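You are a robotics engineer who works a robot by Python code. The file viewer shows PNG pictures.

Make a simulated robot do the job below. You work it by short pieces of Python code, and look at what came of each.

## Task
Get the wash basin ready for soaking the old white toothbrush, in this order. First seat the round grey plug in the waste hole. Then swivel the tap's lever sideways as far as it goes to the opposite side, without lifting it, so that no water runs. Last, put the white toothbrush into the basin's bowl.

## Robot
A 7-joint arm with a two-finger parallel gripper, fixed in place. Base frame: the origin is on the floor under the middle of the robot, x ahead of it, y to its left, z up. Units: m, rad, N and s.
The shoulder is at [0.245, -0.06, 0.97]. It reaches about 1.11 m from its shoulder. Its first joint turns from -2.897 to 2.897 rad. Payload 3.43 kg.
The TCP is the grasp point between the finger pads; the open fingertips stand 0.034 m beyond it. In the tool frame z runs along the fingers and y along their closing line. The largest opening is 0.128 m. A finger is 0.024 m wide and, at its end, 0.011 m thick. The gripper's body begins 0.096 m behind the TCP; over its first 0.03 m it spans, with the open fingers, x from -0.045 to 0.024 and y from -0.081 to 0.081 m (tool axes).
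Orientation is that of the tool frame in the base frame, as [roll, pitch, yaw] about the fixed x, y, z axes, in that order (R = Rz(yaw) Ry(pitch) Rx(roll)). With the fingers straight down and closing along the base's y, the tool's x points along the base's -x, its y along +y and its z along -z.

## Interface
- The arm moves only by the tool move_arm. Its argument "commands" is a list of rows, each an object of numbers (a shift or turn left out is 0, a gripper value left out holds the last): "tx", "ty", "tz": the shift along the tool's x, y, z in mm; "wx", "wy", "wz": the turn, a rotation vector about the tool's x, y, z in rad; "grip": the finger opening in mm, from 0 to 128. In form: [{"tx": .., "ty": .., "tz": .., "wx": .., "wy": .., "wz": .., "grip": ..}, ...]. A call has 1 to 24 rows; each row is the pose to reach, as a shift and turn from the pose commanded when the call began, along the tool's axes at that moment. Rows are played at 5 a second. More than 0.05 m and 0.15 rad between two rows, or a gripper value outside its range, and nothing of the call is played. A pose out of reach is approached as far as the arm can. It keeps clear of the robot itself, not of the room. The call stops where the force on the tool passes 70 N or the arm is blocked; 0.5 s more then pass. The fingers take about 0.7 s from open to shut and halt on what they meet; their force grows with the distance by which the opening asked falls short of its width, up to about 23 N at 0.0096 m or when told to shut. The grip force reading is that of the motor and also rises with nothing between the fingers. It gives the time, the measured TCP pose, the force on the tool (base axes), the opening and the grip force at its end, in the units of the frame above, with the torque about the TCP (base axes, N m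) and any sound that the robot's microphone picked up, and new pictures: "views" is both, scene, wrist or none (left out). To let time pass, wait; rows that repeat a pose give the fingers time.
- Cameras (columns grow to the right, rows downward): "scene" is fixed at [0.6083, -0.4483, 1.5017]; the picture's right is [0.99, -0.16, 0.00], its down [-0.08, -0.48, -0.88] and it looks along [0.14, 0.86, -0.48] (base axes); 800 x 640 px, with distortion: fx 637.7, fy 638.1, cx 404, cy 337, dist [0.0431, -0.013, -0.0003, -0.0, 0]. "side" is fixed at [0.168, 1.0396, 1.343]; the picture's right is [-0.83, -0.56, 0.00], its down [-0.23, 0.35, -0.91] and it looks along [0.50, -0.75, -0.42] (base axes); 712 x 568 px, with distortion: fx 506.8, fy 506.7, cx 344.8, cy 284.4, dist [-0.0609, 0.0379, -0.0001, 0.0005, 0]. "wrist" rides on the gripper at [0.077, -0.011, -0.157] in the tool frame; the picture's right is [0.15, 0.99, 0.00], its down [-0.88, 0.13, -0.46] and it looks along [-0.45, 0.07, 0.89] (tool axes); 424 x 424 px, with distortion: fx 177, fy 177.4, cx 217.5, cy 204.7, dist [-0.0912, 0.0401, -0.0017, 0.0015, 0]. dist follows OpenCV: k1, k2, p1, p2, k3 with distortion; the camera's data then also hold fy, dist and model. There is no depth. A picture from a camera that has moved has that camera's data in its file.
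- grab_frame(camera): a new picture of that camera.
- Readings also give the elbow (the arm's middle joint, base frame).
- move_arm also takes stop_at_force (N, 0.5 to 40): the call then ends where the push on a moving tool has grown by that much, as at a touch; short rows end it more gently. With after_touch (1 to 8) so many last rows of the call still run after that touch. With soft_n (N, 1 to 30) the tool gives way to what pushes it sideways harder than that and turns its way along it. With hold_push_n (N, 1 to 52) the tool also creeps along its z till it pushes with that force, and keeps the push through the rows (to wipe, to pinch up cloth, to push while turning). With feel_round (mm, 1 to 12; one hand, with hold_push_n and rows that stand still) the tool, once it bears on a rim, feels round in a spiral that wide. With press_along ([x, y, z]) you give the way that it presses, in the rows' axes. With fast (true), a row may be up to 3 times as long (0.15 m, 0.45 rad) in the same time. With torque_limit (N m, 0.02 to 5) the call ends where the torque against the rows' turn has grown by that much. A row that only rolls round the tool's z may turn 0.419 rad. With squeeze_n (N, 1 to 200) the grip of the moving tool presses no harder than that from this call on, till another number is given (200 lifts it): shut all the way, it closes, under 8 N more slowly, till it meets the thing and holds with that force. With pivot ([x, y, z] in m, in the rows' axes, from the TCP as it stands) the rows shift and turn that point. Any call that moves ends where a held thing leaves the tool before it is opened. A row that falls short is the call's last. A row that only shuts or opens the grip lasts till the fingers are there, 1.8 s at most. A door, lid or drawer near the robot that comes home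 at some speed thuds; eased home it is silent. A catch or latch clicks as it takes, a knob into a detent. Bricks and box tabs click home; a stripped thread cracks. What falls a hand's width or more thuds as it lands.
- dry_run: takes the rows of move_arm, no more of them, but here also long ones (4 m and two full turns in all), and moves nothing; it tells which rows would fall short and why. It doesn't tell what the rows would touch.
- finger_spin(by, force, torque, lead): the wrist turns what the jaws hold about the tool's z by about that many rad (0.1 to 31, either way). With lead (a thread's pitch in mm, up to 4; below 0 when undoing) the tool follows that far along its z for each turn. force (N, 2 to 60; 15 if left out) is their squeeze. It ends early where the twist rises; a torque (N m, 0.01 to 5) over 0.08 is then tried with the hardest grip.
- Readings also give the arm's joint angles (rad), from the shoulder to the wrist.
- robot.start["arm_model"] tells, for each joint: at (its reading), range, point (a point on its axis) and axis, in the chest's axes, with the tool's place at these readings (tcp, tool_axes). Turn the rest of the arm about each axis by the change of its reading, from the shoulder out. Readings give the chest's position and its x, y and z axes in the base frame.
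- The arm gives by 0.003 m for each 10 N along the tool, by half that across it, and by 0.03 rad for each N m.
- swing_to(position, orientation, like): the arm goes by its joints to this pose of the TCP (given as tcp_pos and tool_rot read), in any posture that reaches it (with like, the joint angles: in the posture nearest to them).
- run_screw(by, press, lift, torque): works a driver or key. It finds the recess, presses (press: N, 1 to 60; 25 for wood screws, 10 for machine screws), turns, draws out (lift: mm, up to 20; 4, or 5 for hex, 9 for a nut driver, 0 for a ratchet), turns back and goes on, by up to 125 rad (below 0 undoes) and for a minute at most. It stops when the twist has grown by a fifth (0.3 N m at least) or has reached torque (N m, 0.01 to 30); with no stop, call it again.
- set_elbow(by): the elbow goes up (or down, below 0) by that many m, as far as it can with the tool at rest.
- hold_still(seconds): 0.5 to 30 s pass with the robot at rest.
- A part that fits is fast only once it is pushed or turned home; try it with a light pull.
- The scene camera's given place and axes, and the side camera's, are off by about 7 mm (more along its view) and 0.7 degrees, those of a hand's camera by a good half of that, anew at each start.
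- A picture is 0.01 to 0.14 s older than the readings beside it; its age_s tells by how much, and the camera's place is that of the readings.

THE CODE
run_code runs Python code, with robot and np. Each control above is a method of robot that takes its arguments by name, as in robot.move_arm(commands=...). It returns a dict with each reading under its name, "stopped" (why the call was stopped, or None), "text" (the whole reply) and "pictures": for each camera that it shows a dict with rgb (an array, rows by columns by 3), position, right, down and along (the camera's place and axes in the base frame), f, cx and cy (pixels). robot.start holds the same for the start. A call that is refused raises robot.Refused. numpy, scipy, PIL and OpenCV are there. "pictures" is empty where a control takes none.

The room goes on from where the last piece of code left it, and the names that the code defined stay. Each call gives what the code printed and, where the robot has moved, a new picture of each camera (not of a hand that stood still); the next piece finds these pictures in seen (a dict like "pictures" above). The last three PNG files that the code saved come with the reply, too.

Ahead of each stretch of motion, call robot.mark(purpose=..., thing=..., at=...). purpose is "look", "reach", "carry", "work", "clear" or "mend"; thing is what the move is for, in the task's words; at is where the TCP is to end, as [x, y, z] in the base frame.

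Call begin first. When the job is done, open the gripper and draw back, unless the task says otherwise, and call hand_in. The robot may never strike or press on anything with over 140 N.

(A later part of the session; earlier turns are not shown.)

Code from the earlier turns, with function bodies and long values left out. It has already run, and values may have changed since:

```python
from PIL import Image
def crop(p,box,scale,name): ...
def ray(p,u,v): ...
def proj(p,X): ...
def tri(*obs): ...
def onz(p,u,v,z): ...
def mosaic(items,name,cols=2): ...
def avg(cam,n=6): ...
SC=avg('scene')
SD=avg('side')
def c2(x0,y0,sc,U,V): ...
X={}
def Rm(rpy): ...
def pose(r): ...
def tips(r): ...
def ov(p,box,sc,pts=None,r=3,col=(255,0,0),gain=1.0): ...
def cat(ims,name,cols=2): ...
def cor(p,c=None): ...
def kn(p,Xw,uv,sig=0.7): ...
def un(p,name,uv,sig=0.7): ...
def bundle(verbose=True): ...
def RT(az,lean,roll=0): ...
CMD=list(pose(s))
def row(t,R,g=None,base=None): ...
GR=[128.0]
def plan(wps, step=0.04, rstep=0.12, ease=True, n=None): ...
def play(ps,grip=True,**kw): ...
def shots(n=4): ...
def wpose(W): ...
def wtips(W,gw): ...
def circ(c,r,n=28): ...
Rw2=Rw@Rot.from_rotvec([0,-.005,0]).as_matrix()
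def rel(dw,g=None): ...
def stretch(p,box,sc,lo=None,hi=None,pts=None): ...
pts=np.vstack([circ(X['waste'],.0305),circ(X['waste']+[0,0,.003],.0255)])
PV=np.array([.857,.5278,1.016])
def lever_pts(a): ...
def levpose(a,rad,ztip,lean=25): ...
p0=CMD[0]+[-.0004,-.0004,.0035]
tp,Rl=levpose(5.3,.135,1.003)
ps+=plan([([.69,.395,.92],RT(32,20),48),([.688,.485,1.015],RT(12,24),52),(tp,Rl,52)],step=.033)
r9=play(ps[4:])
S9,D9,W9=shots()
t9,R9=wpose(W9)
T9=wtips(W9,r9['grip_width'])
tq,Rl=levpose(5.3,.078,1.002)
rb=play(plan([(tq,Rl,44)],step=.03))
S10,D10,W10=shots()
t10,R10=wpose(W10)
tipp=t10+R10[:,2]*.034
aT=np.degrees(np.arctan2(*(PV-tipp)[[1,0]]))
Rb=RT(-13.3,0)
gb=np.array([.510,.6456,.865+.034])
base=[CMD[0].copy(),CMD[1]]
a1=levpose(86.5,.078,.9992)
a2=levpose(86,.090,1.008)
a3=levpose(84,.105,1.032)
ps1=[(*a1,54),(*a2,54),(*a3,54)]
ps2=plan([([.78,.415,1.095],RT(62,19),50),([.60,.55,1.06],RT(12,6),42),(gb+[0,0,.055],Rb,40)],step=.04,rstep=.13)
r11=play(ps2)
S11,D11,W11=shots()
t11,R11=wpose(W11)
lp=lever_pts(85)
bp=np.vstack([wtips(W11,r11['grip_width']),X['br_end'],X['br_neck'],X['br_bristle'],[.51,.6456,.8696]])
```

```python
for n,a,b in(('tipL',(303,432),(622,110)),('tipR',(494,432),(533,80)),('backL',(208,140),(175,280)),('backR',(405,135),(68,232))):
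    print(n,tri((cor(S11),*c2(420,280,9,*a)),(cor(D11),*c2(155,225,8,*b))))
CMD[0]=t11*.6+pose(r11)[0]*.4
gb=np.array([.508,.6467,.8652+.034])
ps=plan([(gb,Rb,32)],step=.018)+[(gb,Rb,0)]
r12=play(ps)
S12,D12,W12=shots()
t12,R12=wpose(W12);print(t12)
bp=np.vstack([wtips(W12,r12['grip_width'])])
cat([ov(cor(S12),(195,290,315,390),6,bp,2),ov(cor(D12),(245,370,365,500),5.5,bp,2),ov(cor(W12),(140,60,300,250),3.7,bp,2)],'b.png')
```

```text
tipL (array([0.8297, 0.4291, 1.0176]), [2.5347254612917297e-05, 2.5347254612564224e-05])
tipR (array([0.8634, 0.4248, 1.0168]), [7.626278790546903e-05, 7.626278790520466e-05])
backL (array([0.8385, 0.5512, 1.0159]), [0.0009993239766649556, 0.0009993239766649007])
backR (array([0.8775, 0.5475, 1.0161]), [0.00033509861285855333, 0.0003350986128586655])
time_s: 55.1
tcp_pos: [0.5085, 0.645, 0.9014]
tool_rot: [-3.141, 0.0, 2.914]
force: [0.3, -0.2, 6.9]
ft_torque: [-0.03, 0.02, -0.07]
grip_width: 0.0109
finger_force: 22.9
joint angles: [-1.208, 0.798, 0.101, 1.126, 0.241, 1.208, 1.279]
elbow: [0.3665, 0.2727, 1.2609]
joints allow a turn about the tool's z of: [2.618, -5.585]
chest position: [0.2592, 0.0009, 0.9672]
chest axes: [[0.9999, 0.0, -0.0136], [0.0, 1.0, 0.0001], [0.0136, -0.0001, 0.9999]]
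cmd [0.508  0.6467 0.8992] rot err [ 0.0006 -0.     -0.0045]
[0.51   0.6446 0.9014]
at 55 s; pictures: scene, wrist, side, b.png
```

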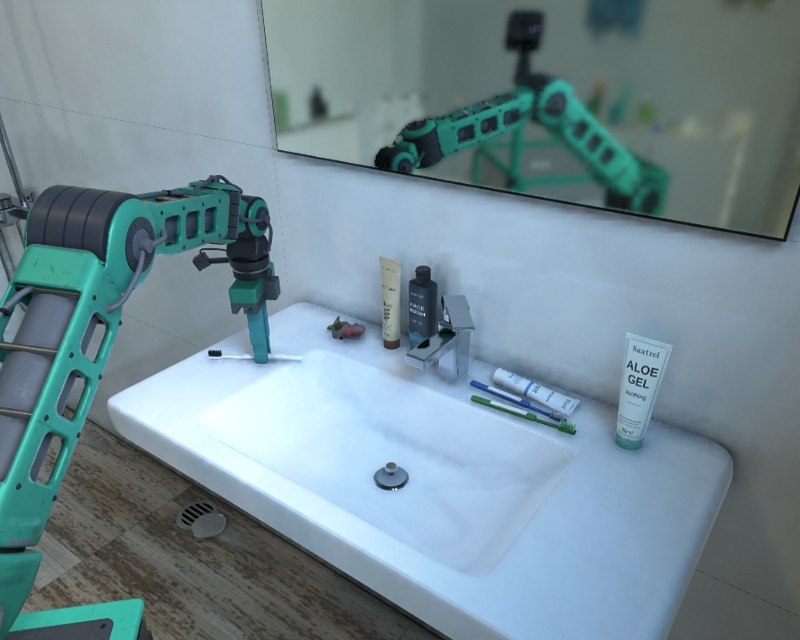

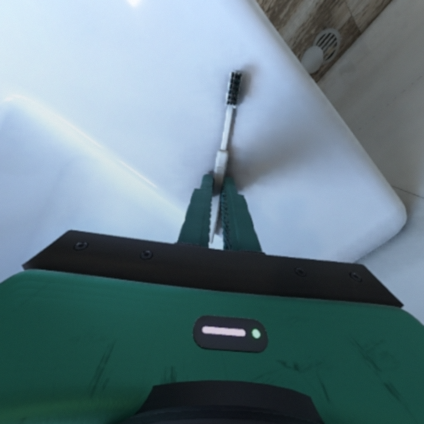

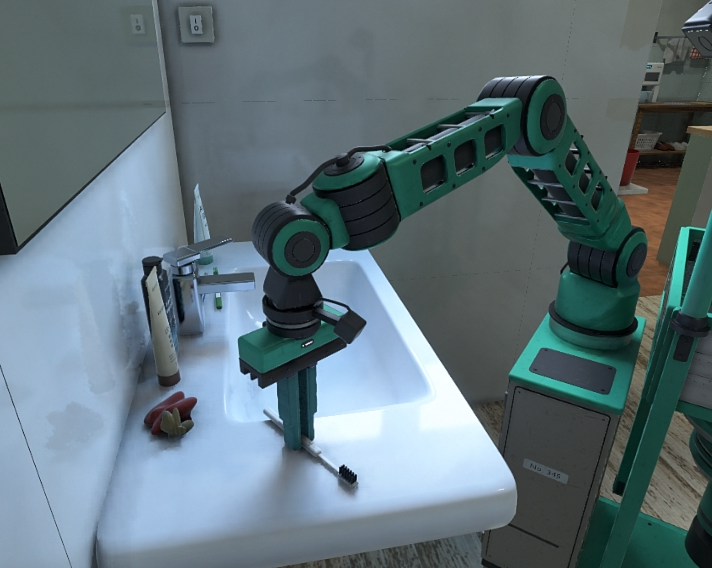

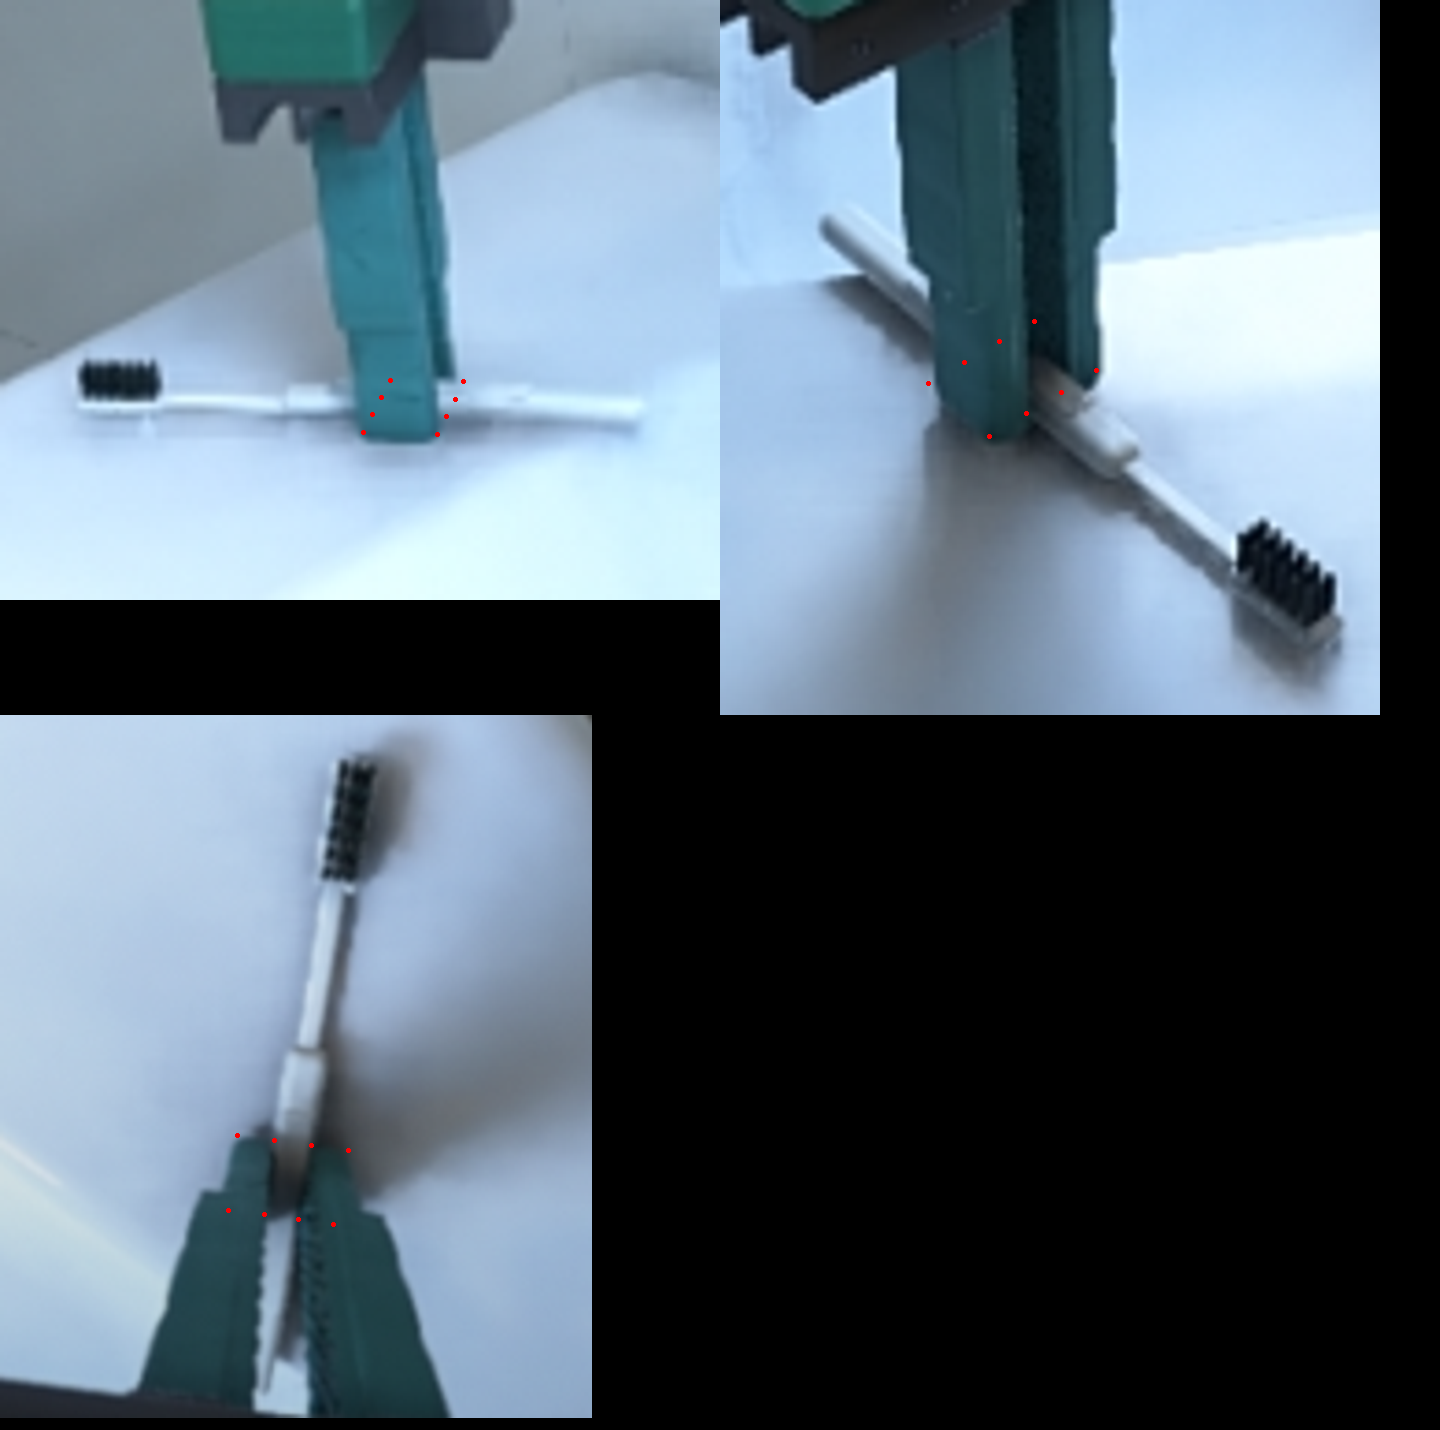

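```python
Rq=RT(-45,0);pl=np.array([.6883,.3313,.797]);GR[0]=0
ps=plan([(gb+[.003,-.008,.045],Rb),([.60,.485,.945],RT(-30,0)),([.675,.352,.88],RT(-43,0)),(pl+[0,0,.033],Rq)],step=.035)
print(len(ps),robot.dry_run(commands=[row(*p) for p in ps]+[row(pl-[0,0,.01],Rq)])['text'])
robot.mark(purpose='carry',thing='white toothbrush',at=pl.tolist())
r13=play(ps)
if np.linalg.norm(r13['force'])<2 and r13['grip_width']>.006 and not r13['stopped']:
    b=CMD[0].copy()
    r14=play([(b-[0,0,z],Rq,0) for z in(.005,.010,.015,.019,.023,.026,.029,.032,.035,.038,.041)],stop_at_force=2.5)
S14,D14,W14=shots()
t14,R14=wpose(W14);print(t14)
cat([ov(cor(S14),(300,440,440,550),5),ov(cor(D14),(270,310,400,420),5),ov(cor(W14),(140,60,300,250),3)],'b.png')
```

```text
15 every row is in reach
time_s: 58.5
tcp_pos: [0.69, 0.3299, 0.8296]
tool_rot: [3.141, -0.005, 2.367]
force: [-0.1, -0.6, -0.3]
ft_torque: [0.02, 0.04, -0.02]
grip_width: 0.0108
finger_force: 23.8
joint angles: [-0.674, 0.524, 0.094, 1.824, 0.075, 0.784, 1.475]
elbow: [0.4498, 0.108, 1.3449]
joints allow a turn about the tool's z of: [1.745, -4.887]
chest position: [0.2593, 0.001, 0.9671]
chest axes: [[0.9999, 0.0, -0.0137], [0.0, 1.0, 0.0], [0.0137, 0.0, 0.9999]]
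cmd [0.6883 0.3313 0.83  ] rot err [-0.0006  0.005  -0.0108]
time_s: 61.2
tcp_pos: [0.6905, 0.3299, 0.7947]
tool_rot: [3.141, -0.005, 2.367]
force: [0.0, 0.1, 0.7]
ft_torque: [-0.02, -0.04, -0.02]
grip_width: 0.0108
finger_force: 22.2
joint angles: [-0.672, 0.576, 0.098, 1.84, 0.079, 0.716, 1.473]
elbow: [0.4645, 0.1215, 1.3305]
joints allow a turn about the tool's z of: [1.745, -4.712]
chest position: [0.2593, 0.001, 0.9671]
chest axes: [[0.9999, 0.0, -0.0137], [0.0, 1.0, 0.0], [0.0137, 0.0, 0.9999]]
stopped in row 11: the force on the tool changed by as much as was asked; the commanded pose now lies on the row's line, as far along as the tool got
cmd [0.6905 0.3299 0.7947] rot err [0. 0. 0.]
[0.692  0.3303 0.7941]
at 61 s; pictures: scene, wrist, side, b.png
```

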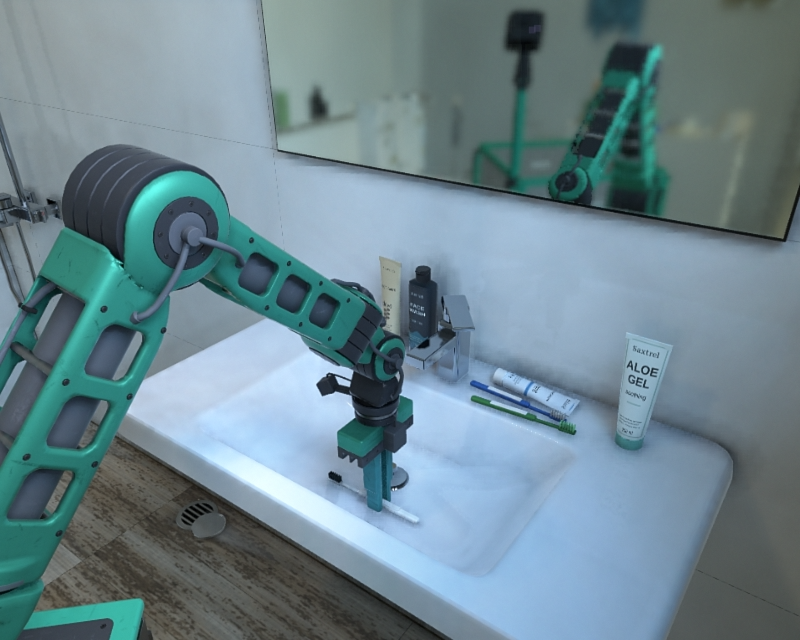

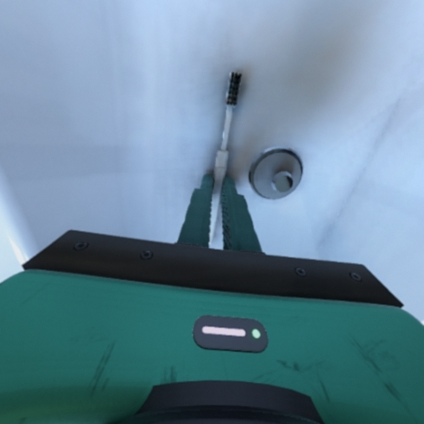

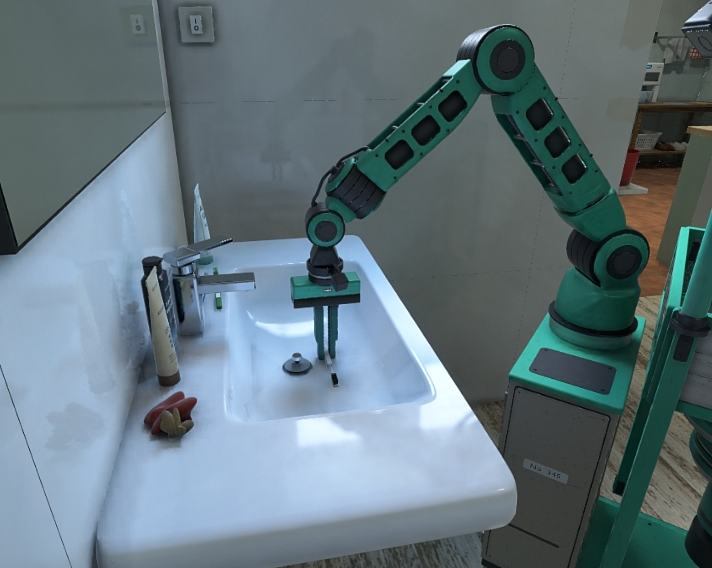

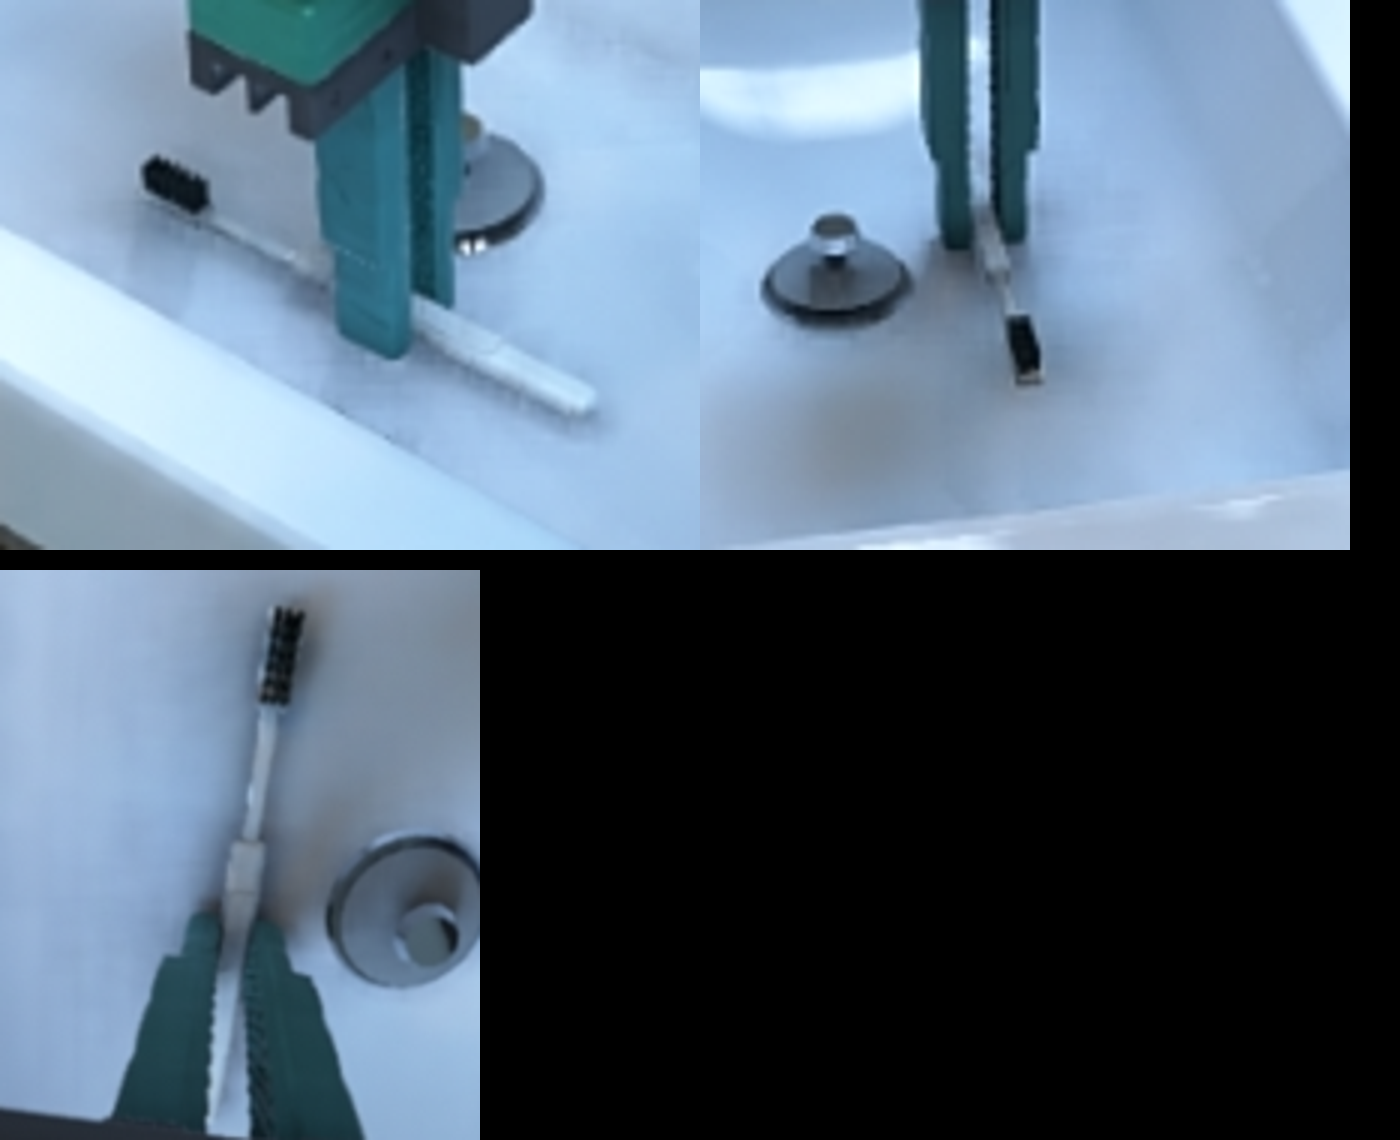

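```python
end=np.array([.58,.29,1.10])
robot.mark(purpose='clear',thing='white toothbrush',at=end.tolist())
Rq=CMD[1];p0=CMD[0].copy();GR[0]=28
ps=[(p0,Rq,28)]+plan([(p0+[-.002,-.002,.055],Rq,30),([.645,.305,.97],Rq,60),(end,Rq,100)],step=.035)
r15=play(ps)
S15,D15,W15=shots()
cat([ov(cor(S15),(300,440,440,550),5,pts,1),ov(cor(D15),(260,310,390,420),5,pts,1),ov(cor(S15),(370,250,510,390),4,lever_pts(84.6),2),ov(cor(D15),(130,220,290,360),4,lever_pts(84.6),2)],'b.png')
cat([Image.fromarray(np.clip(np.abs(a['rgb'].astype(int)-b_['rgb'])*3,0,255).astype(np.uint8)) for a,b_ in((S15,SC),(D15,SD))],'a.png')
```

```text
time_s: 64.5
tcp_pos: [0.5788, 0.292, 1.0991]
tool_rot: [3.139, -0.001, 2.363]
force: [0.5, -0.1, 0.2]
ft_torque: [-0.01, -0.01, 0.0]
grip_width: 0.0999
finger_force: 0.0
joint angles: [-0.668, 0.065, 0.202, 1.766, 0.091, 1.3, 1.56]
elbow: [0.2975, -0.0088, 1.4196]
joints allow a turn about the tool's z of: [1.571, -4.712]
chest position: [0.2593, 0.001, 0.9672]
chest axes: [[0.9999, 0.0, -0.0137], [0.0, 1.0, 0.0], [0.0137, 0.0, 0.9999]]
cmd [0.58 0.29 1.1 ] rot err [-0.002 -0.004  0.004]
at 64 s; pictures: scene, wrist, side, b.png, a.png
```

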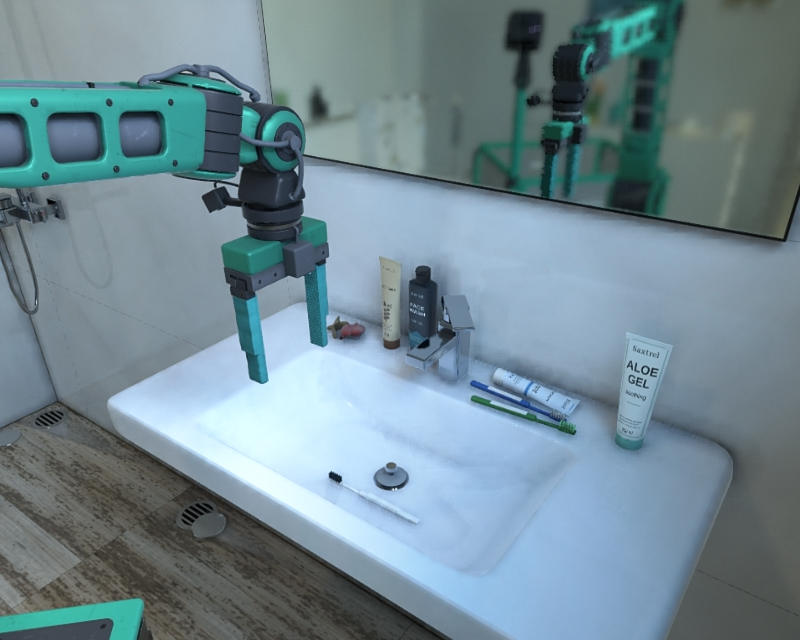

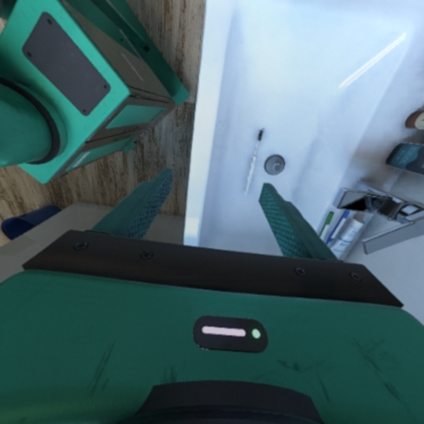

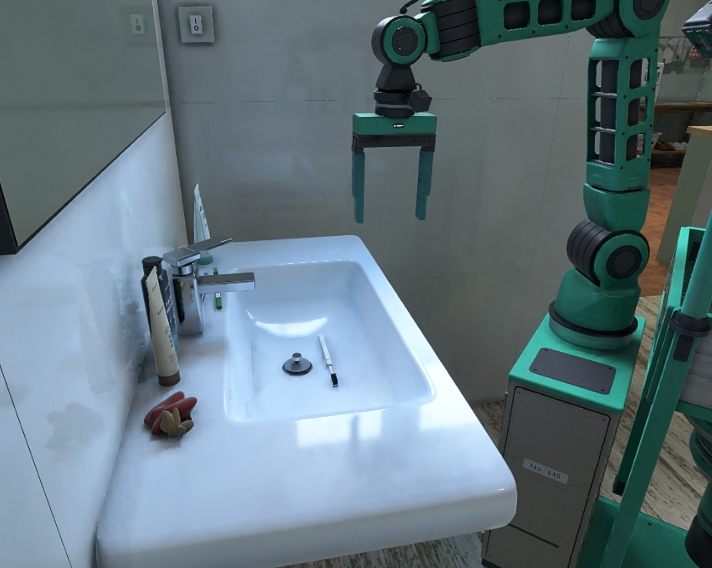

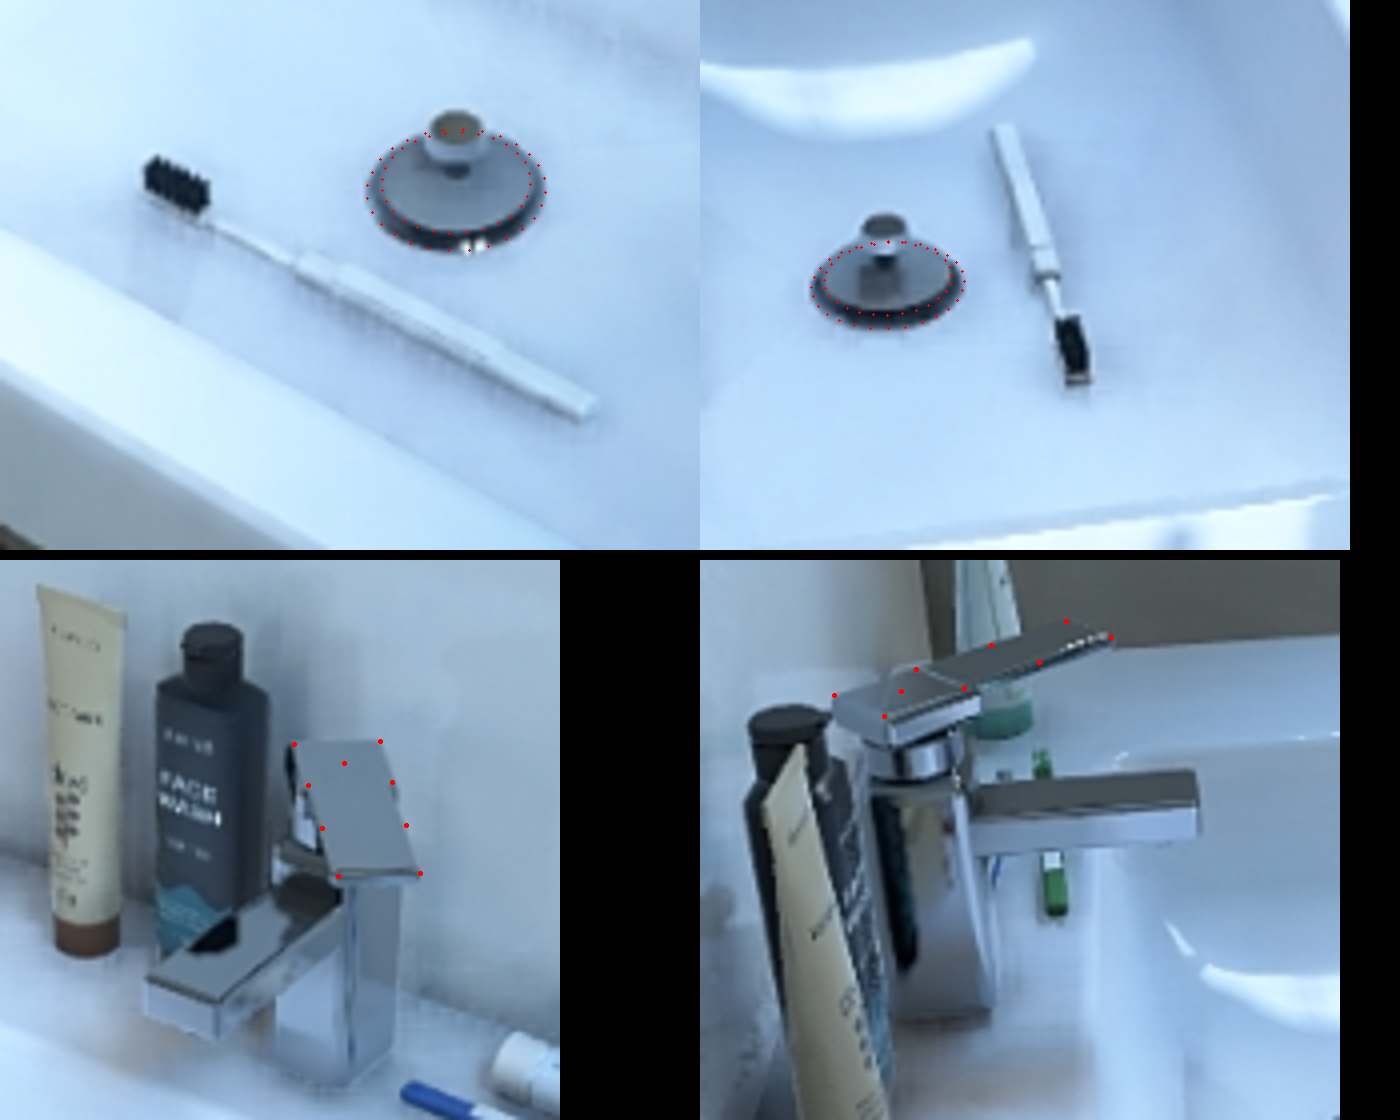

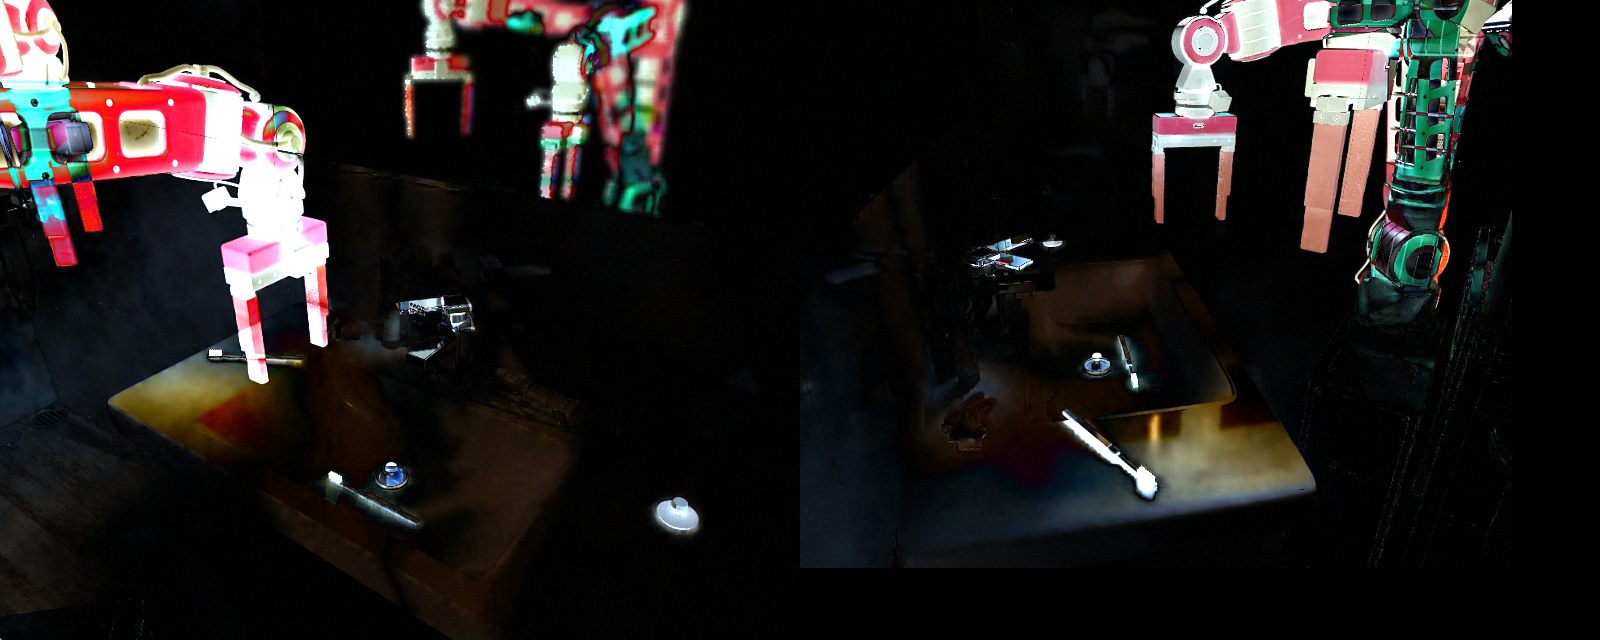

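Request:
hand_in()

```text
Handed in.
```

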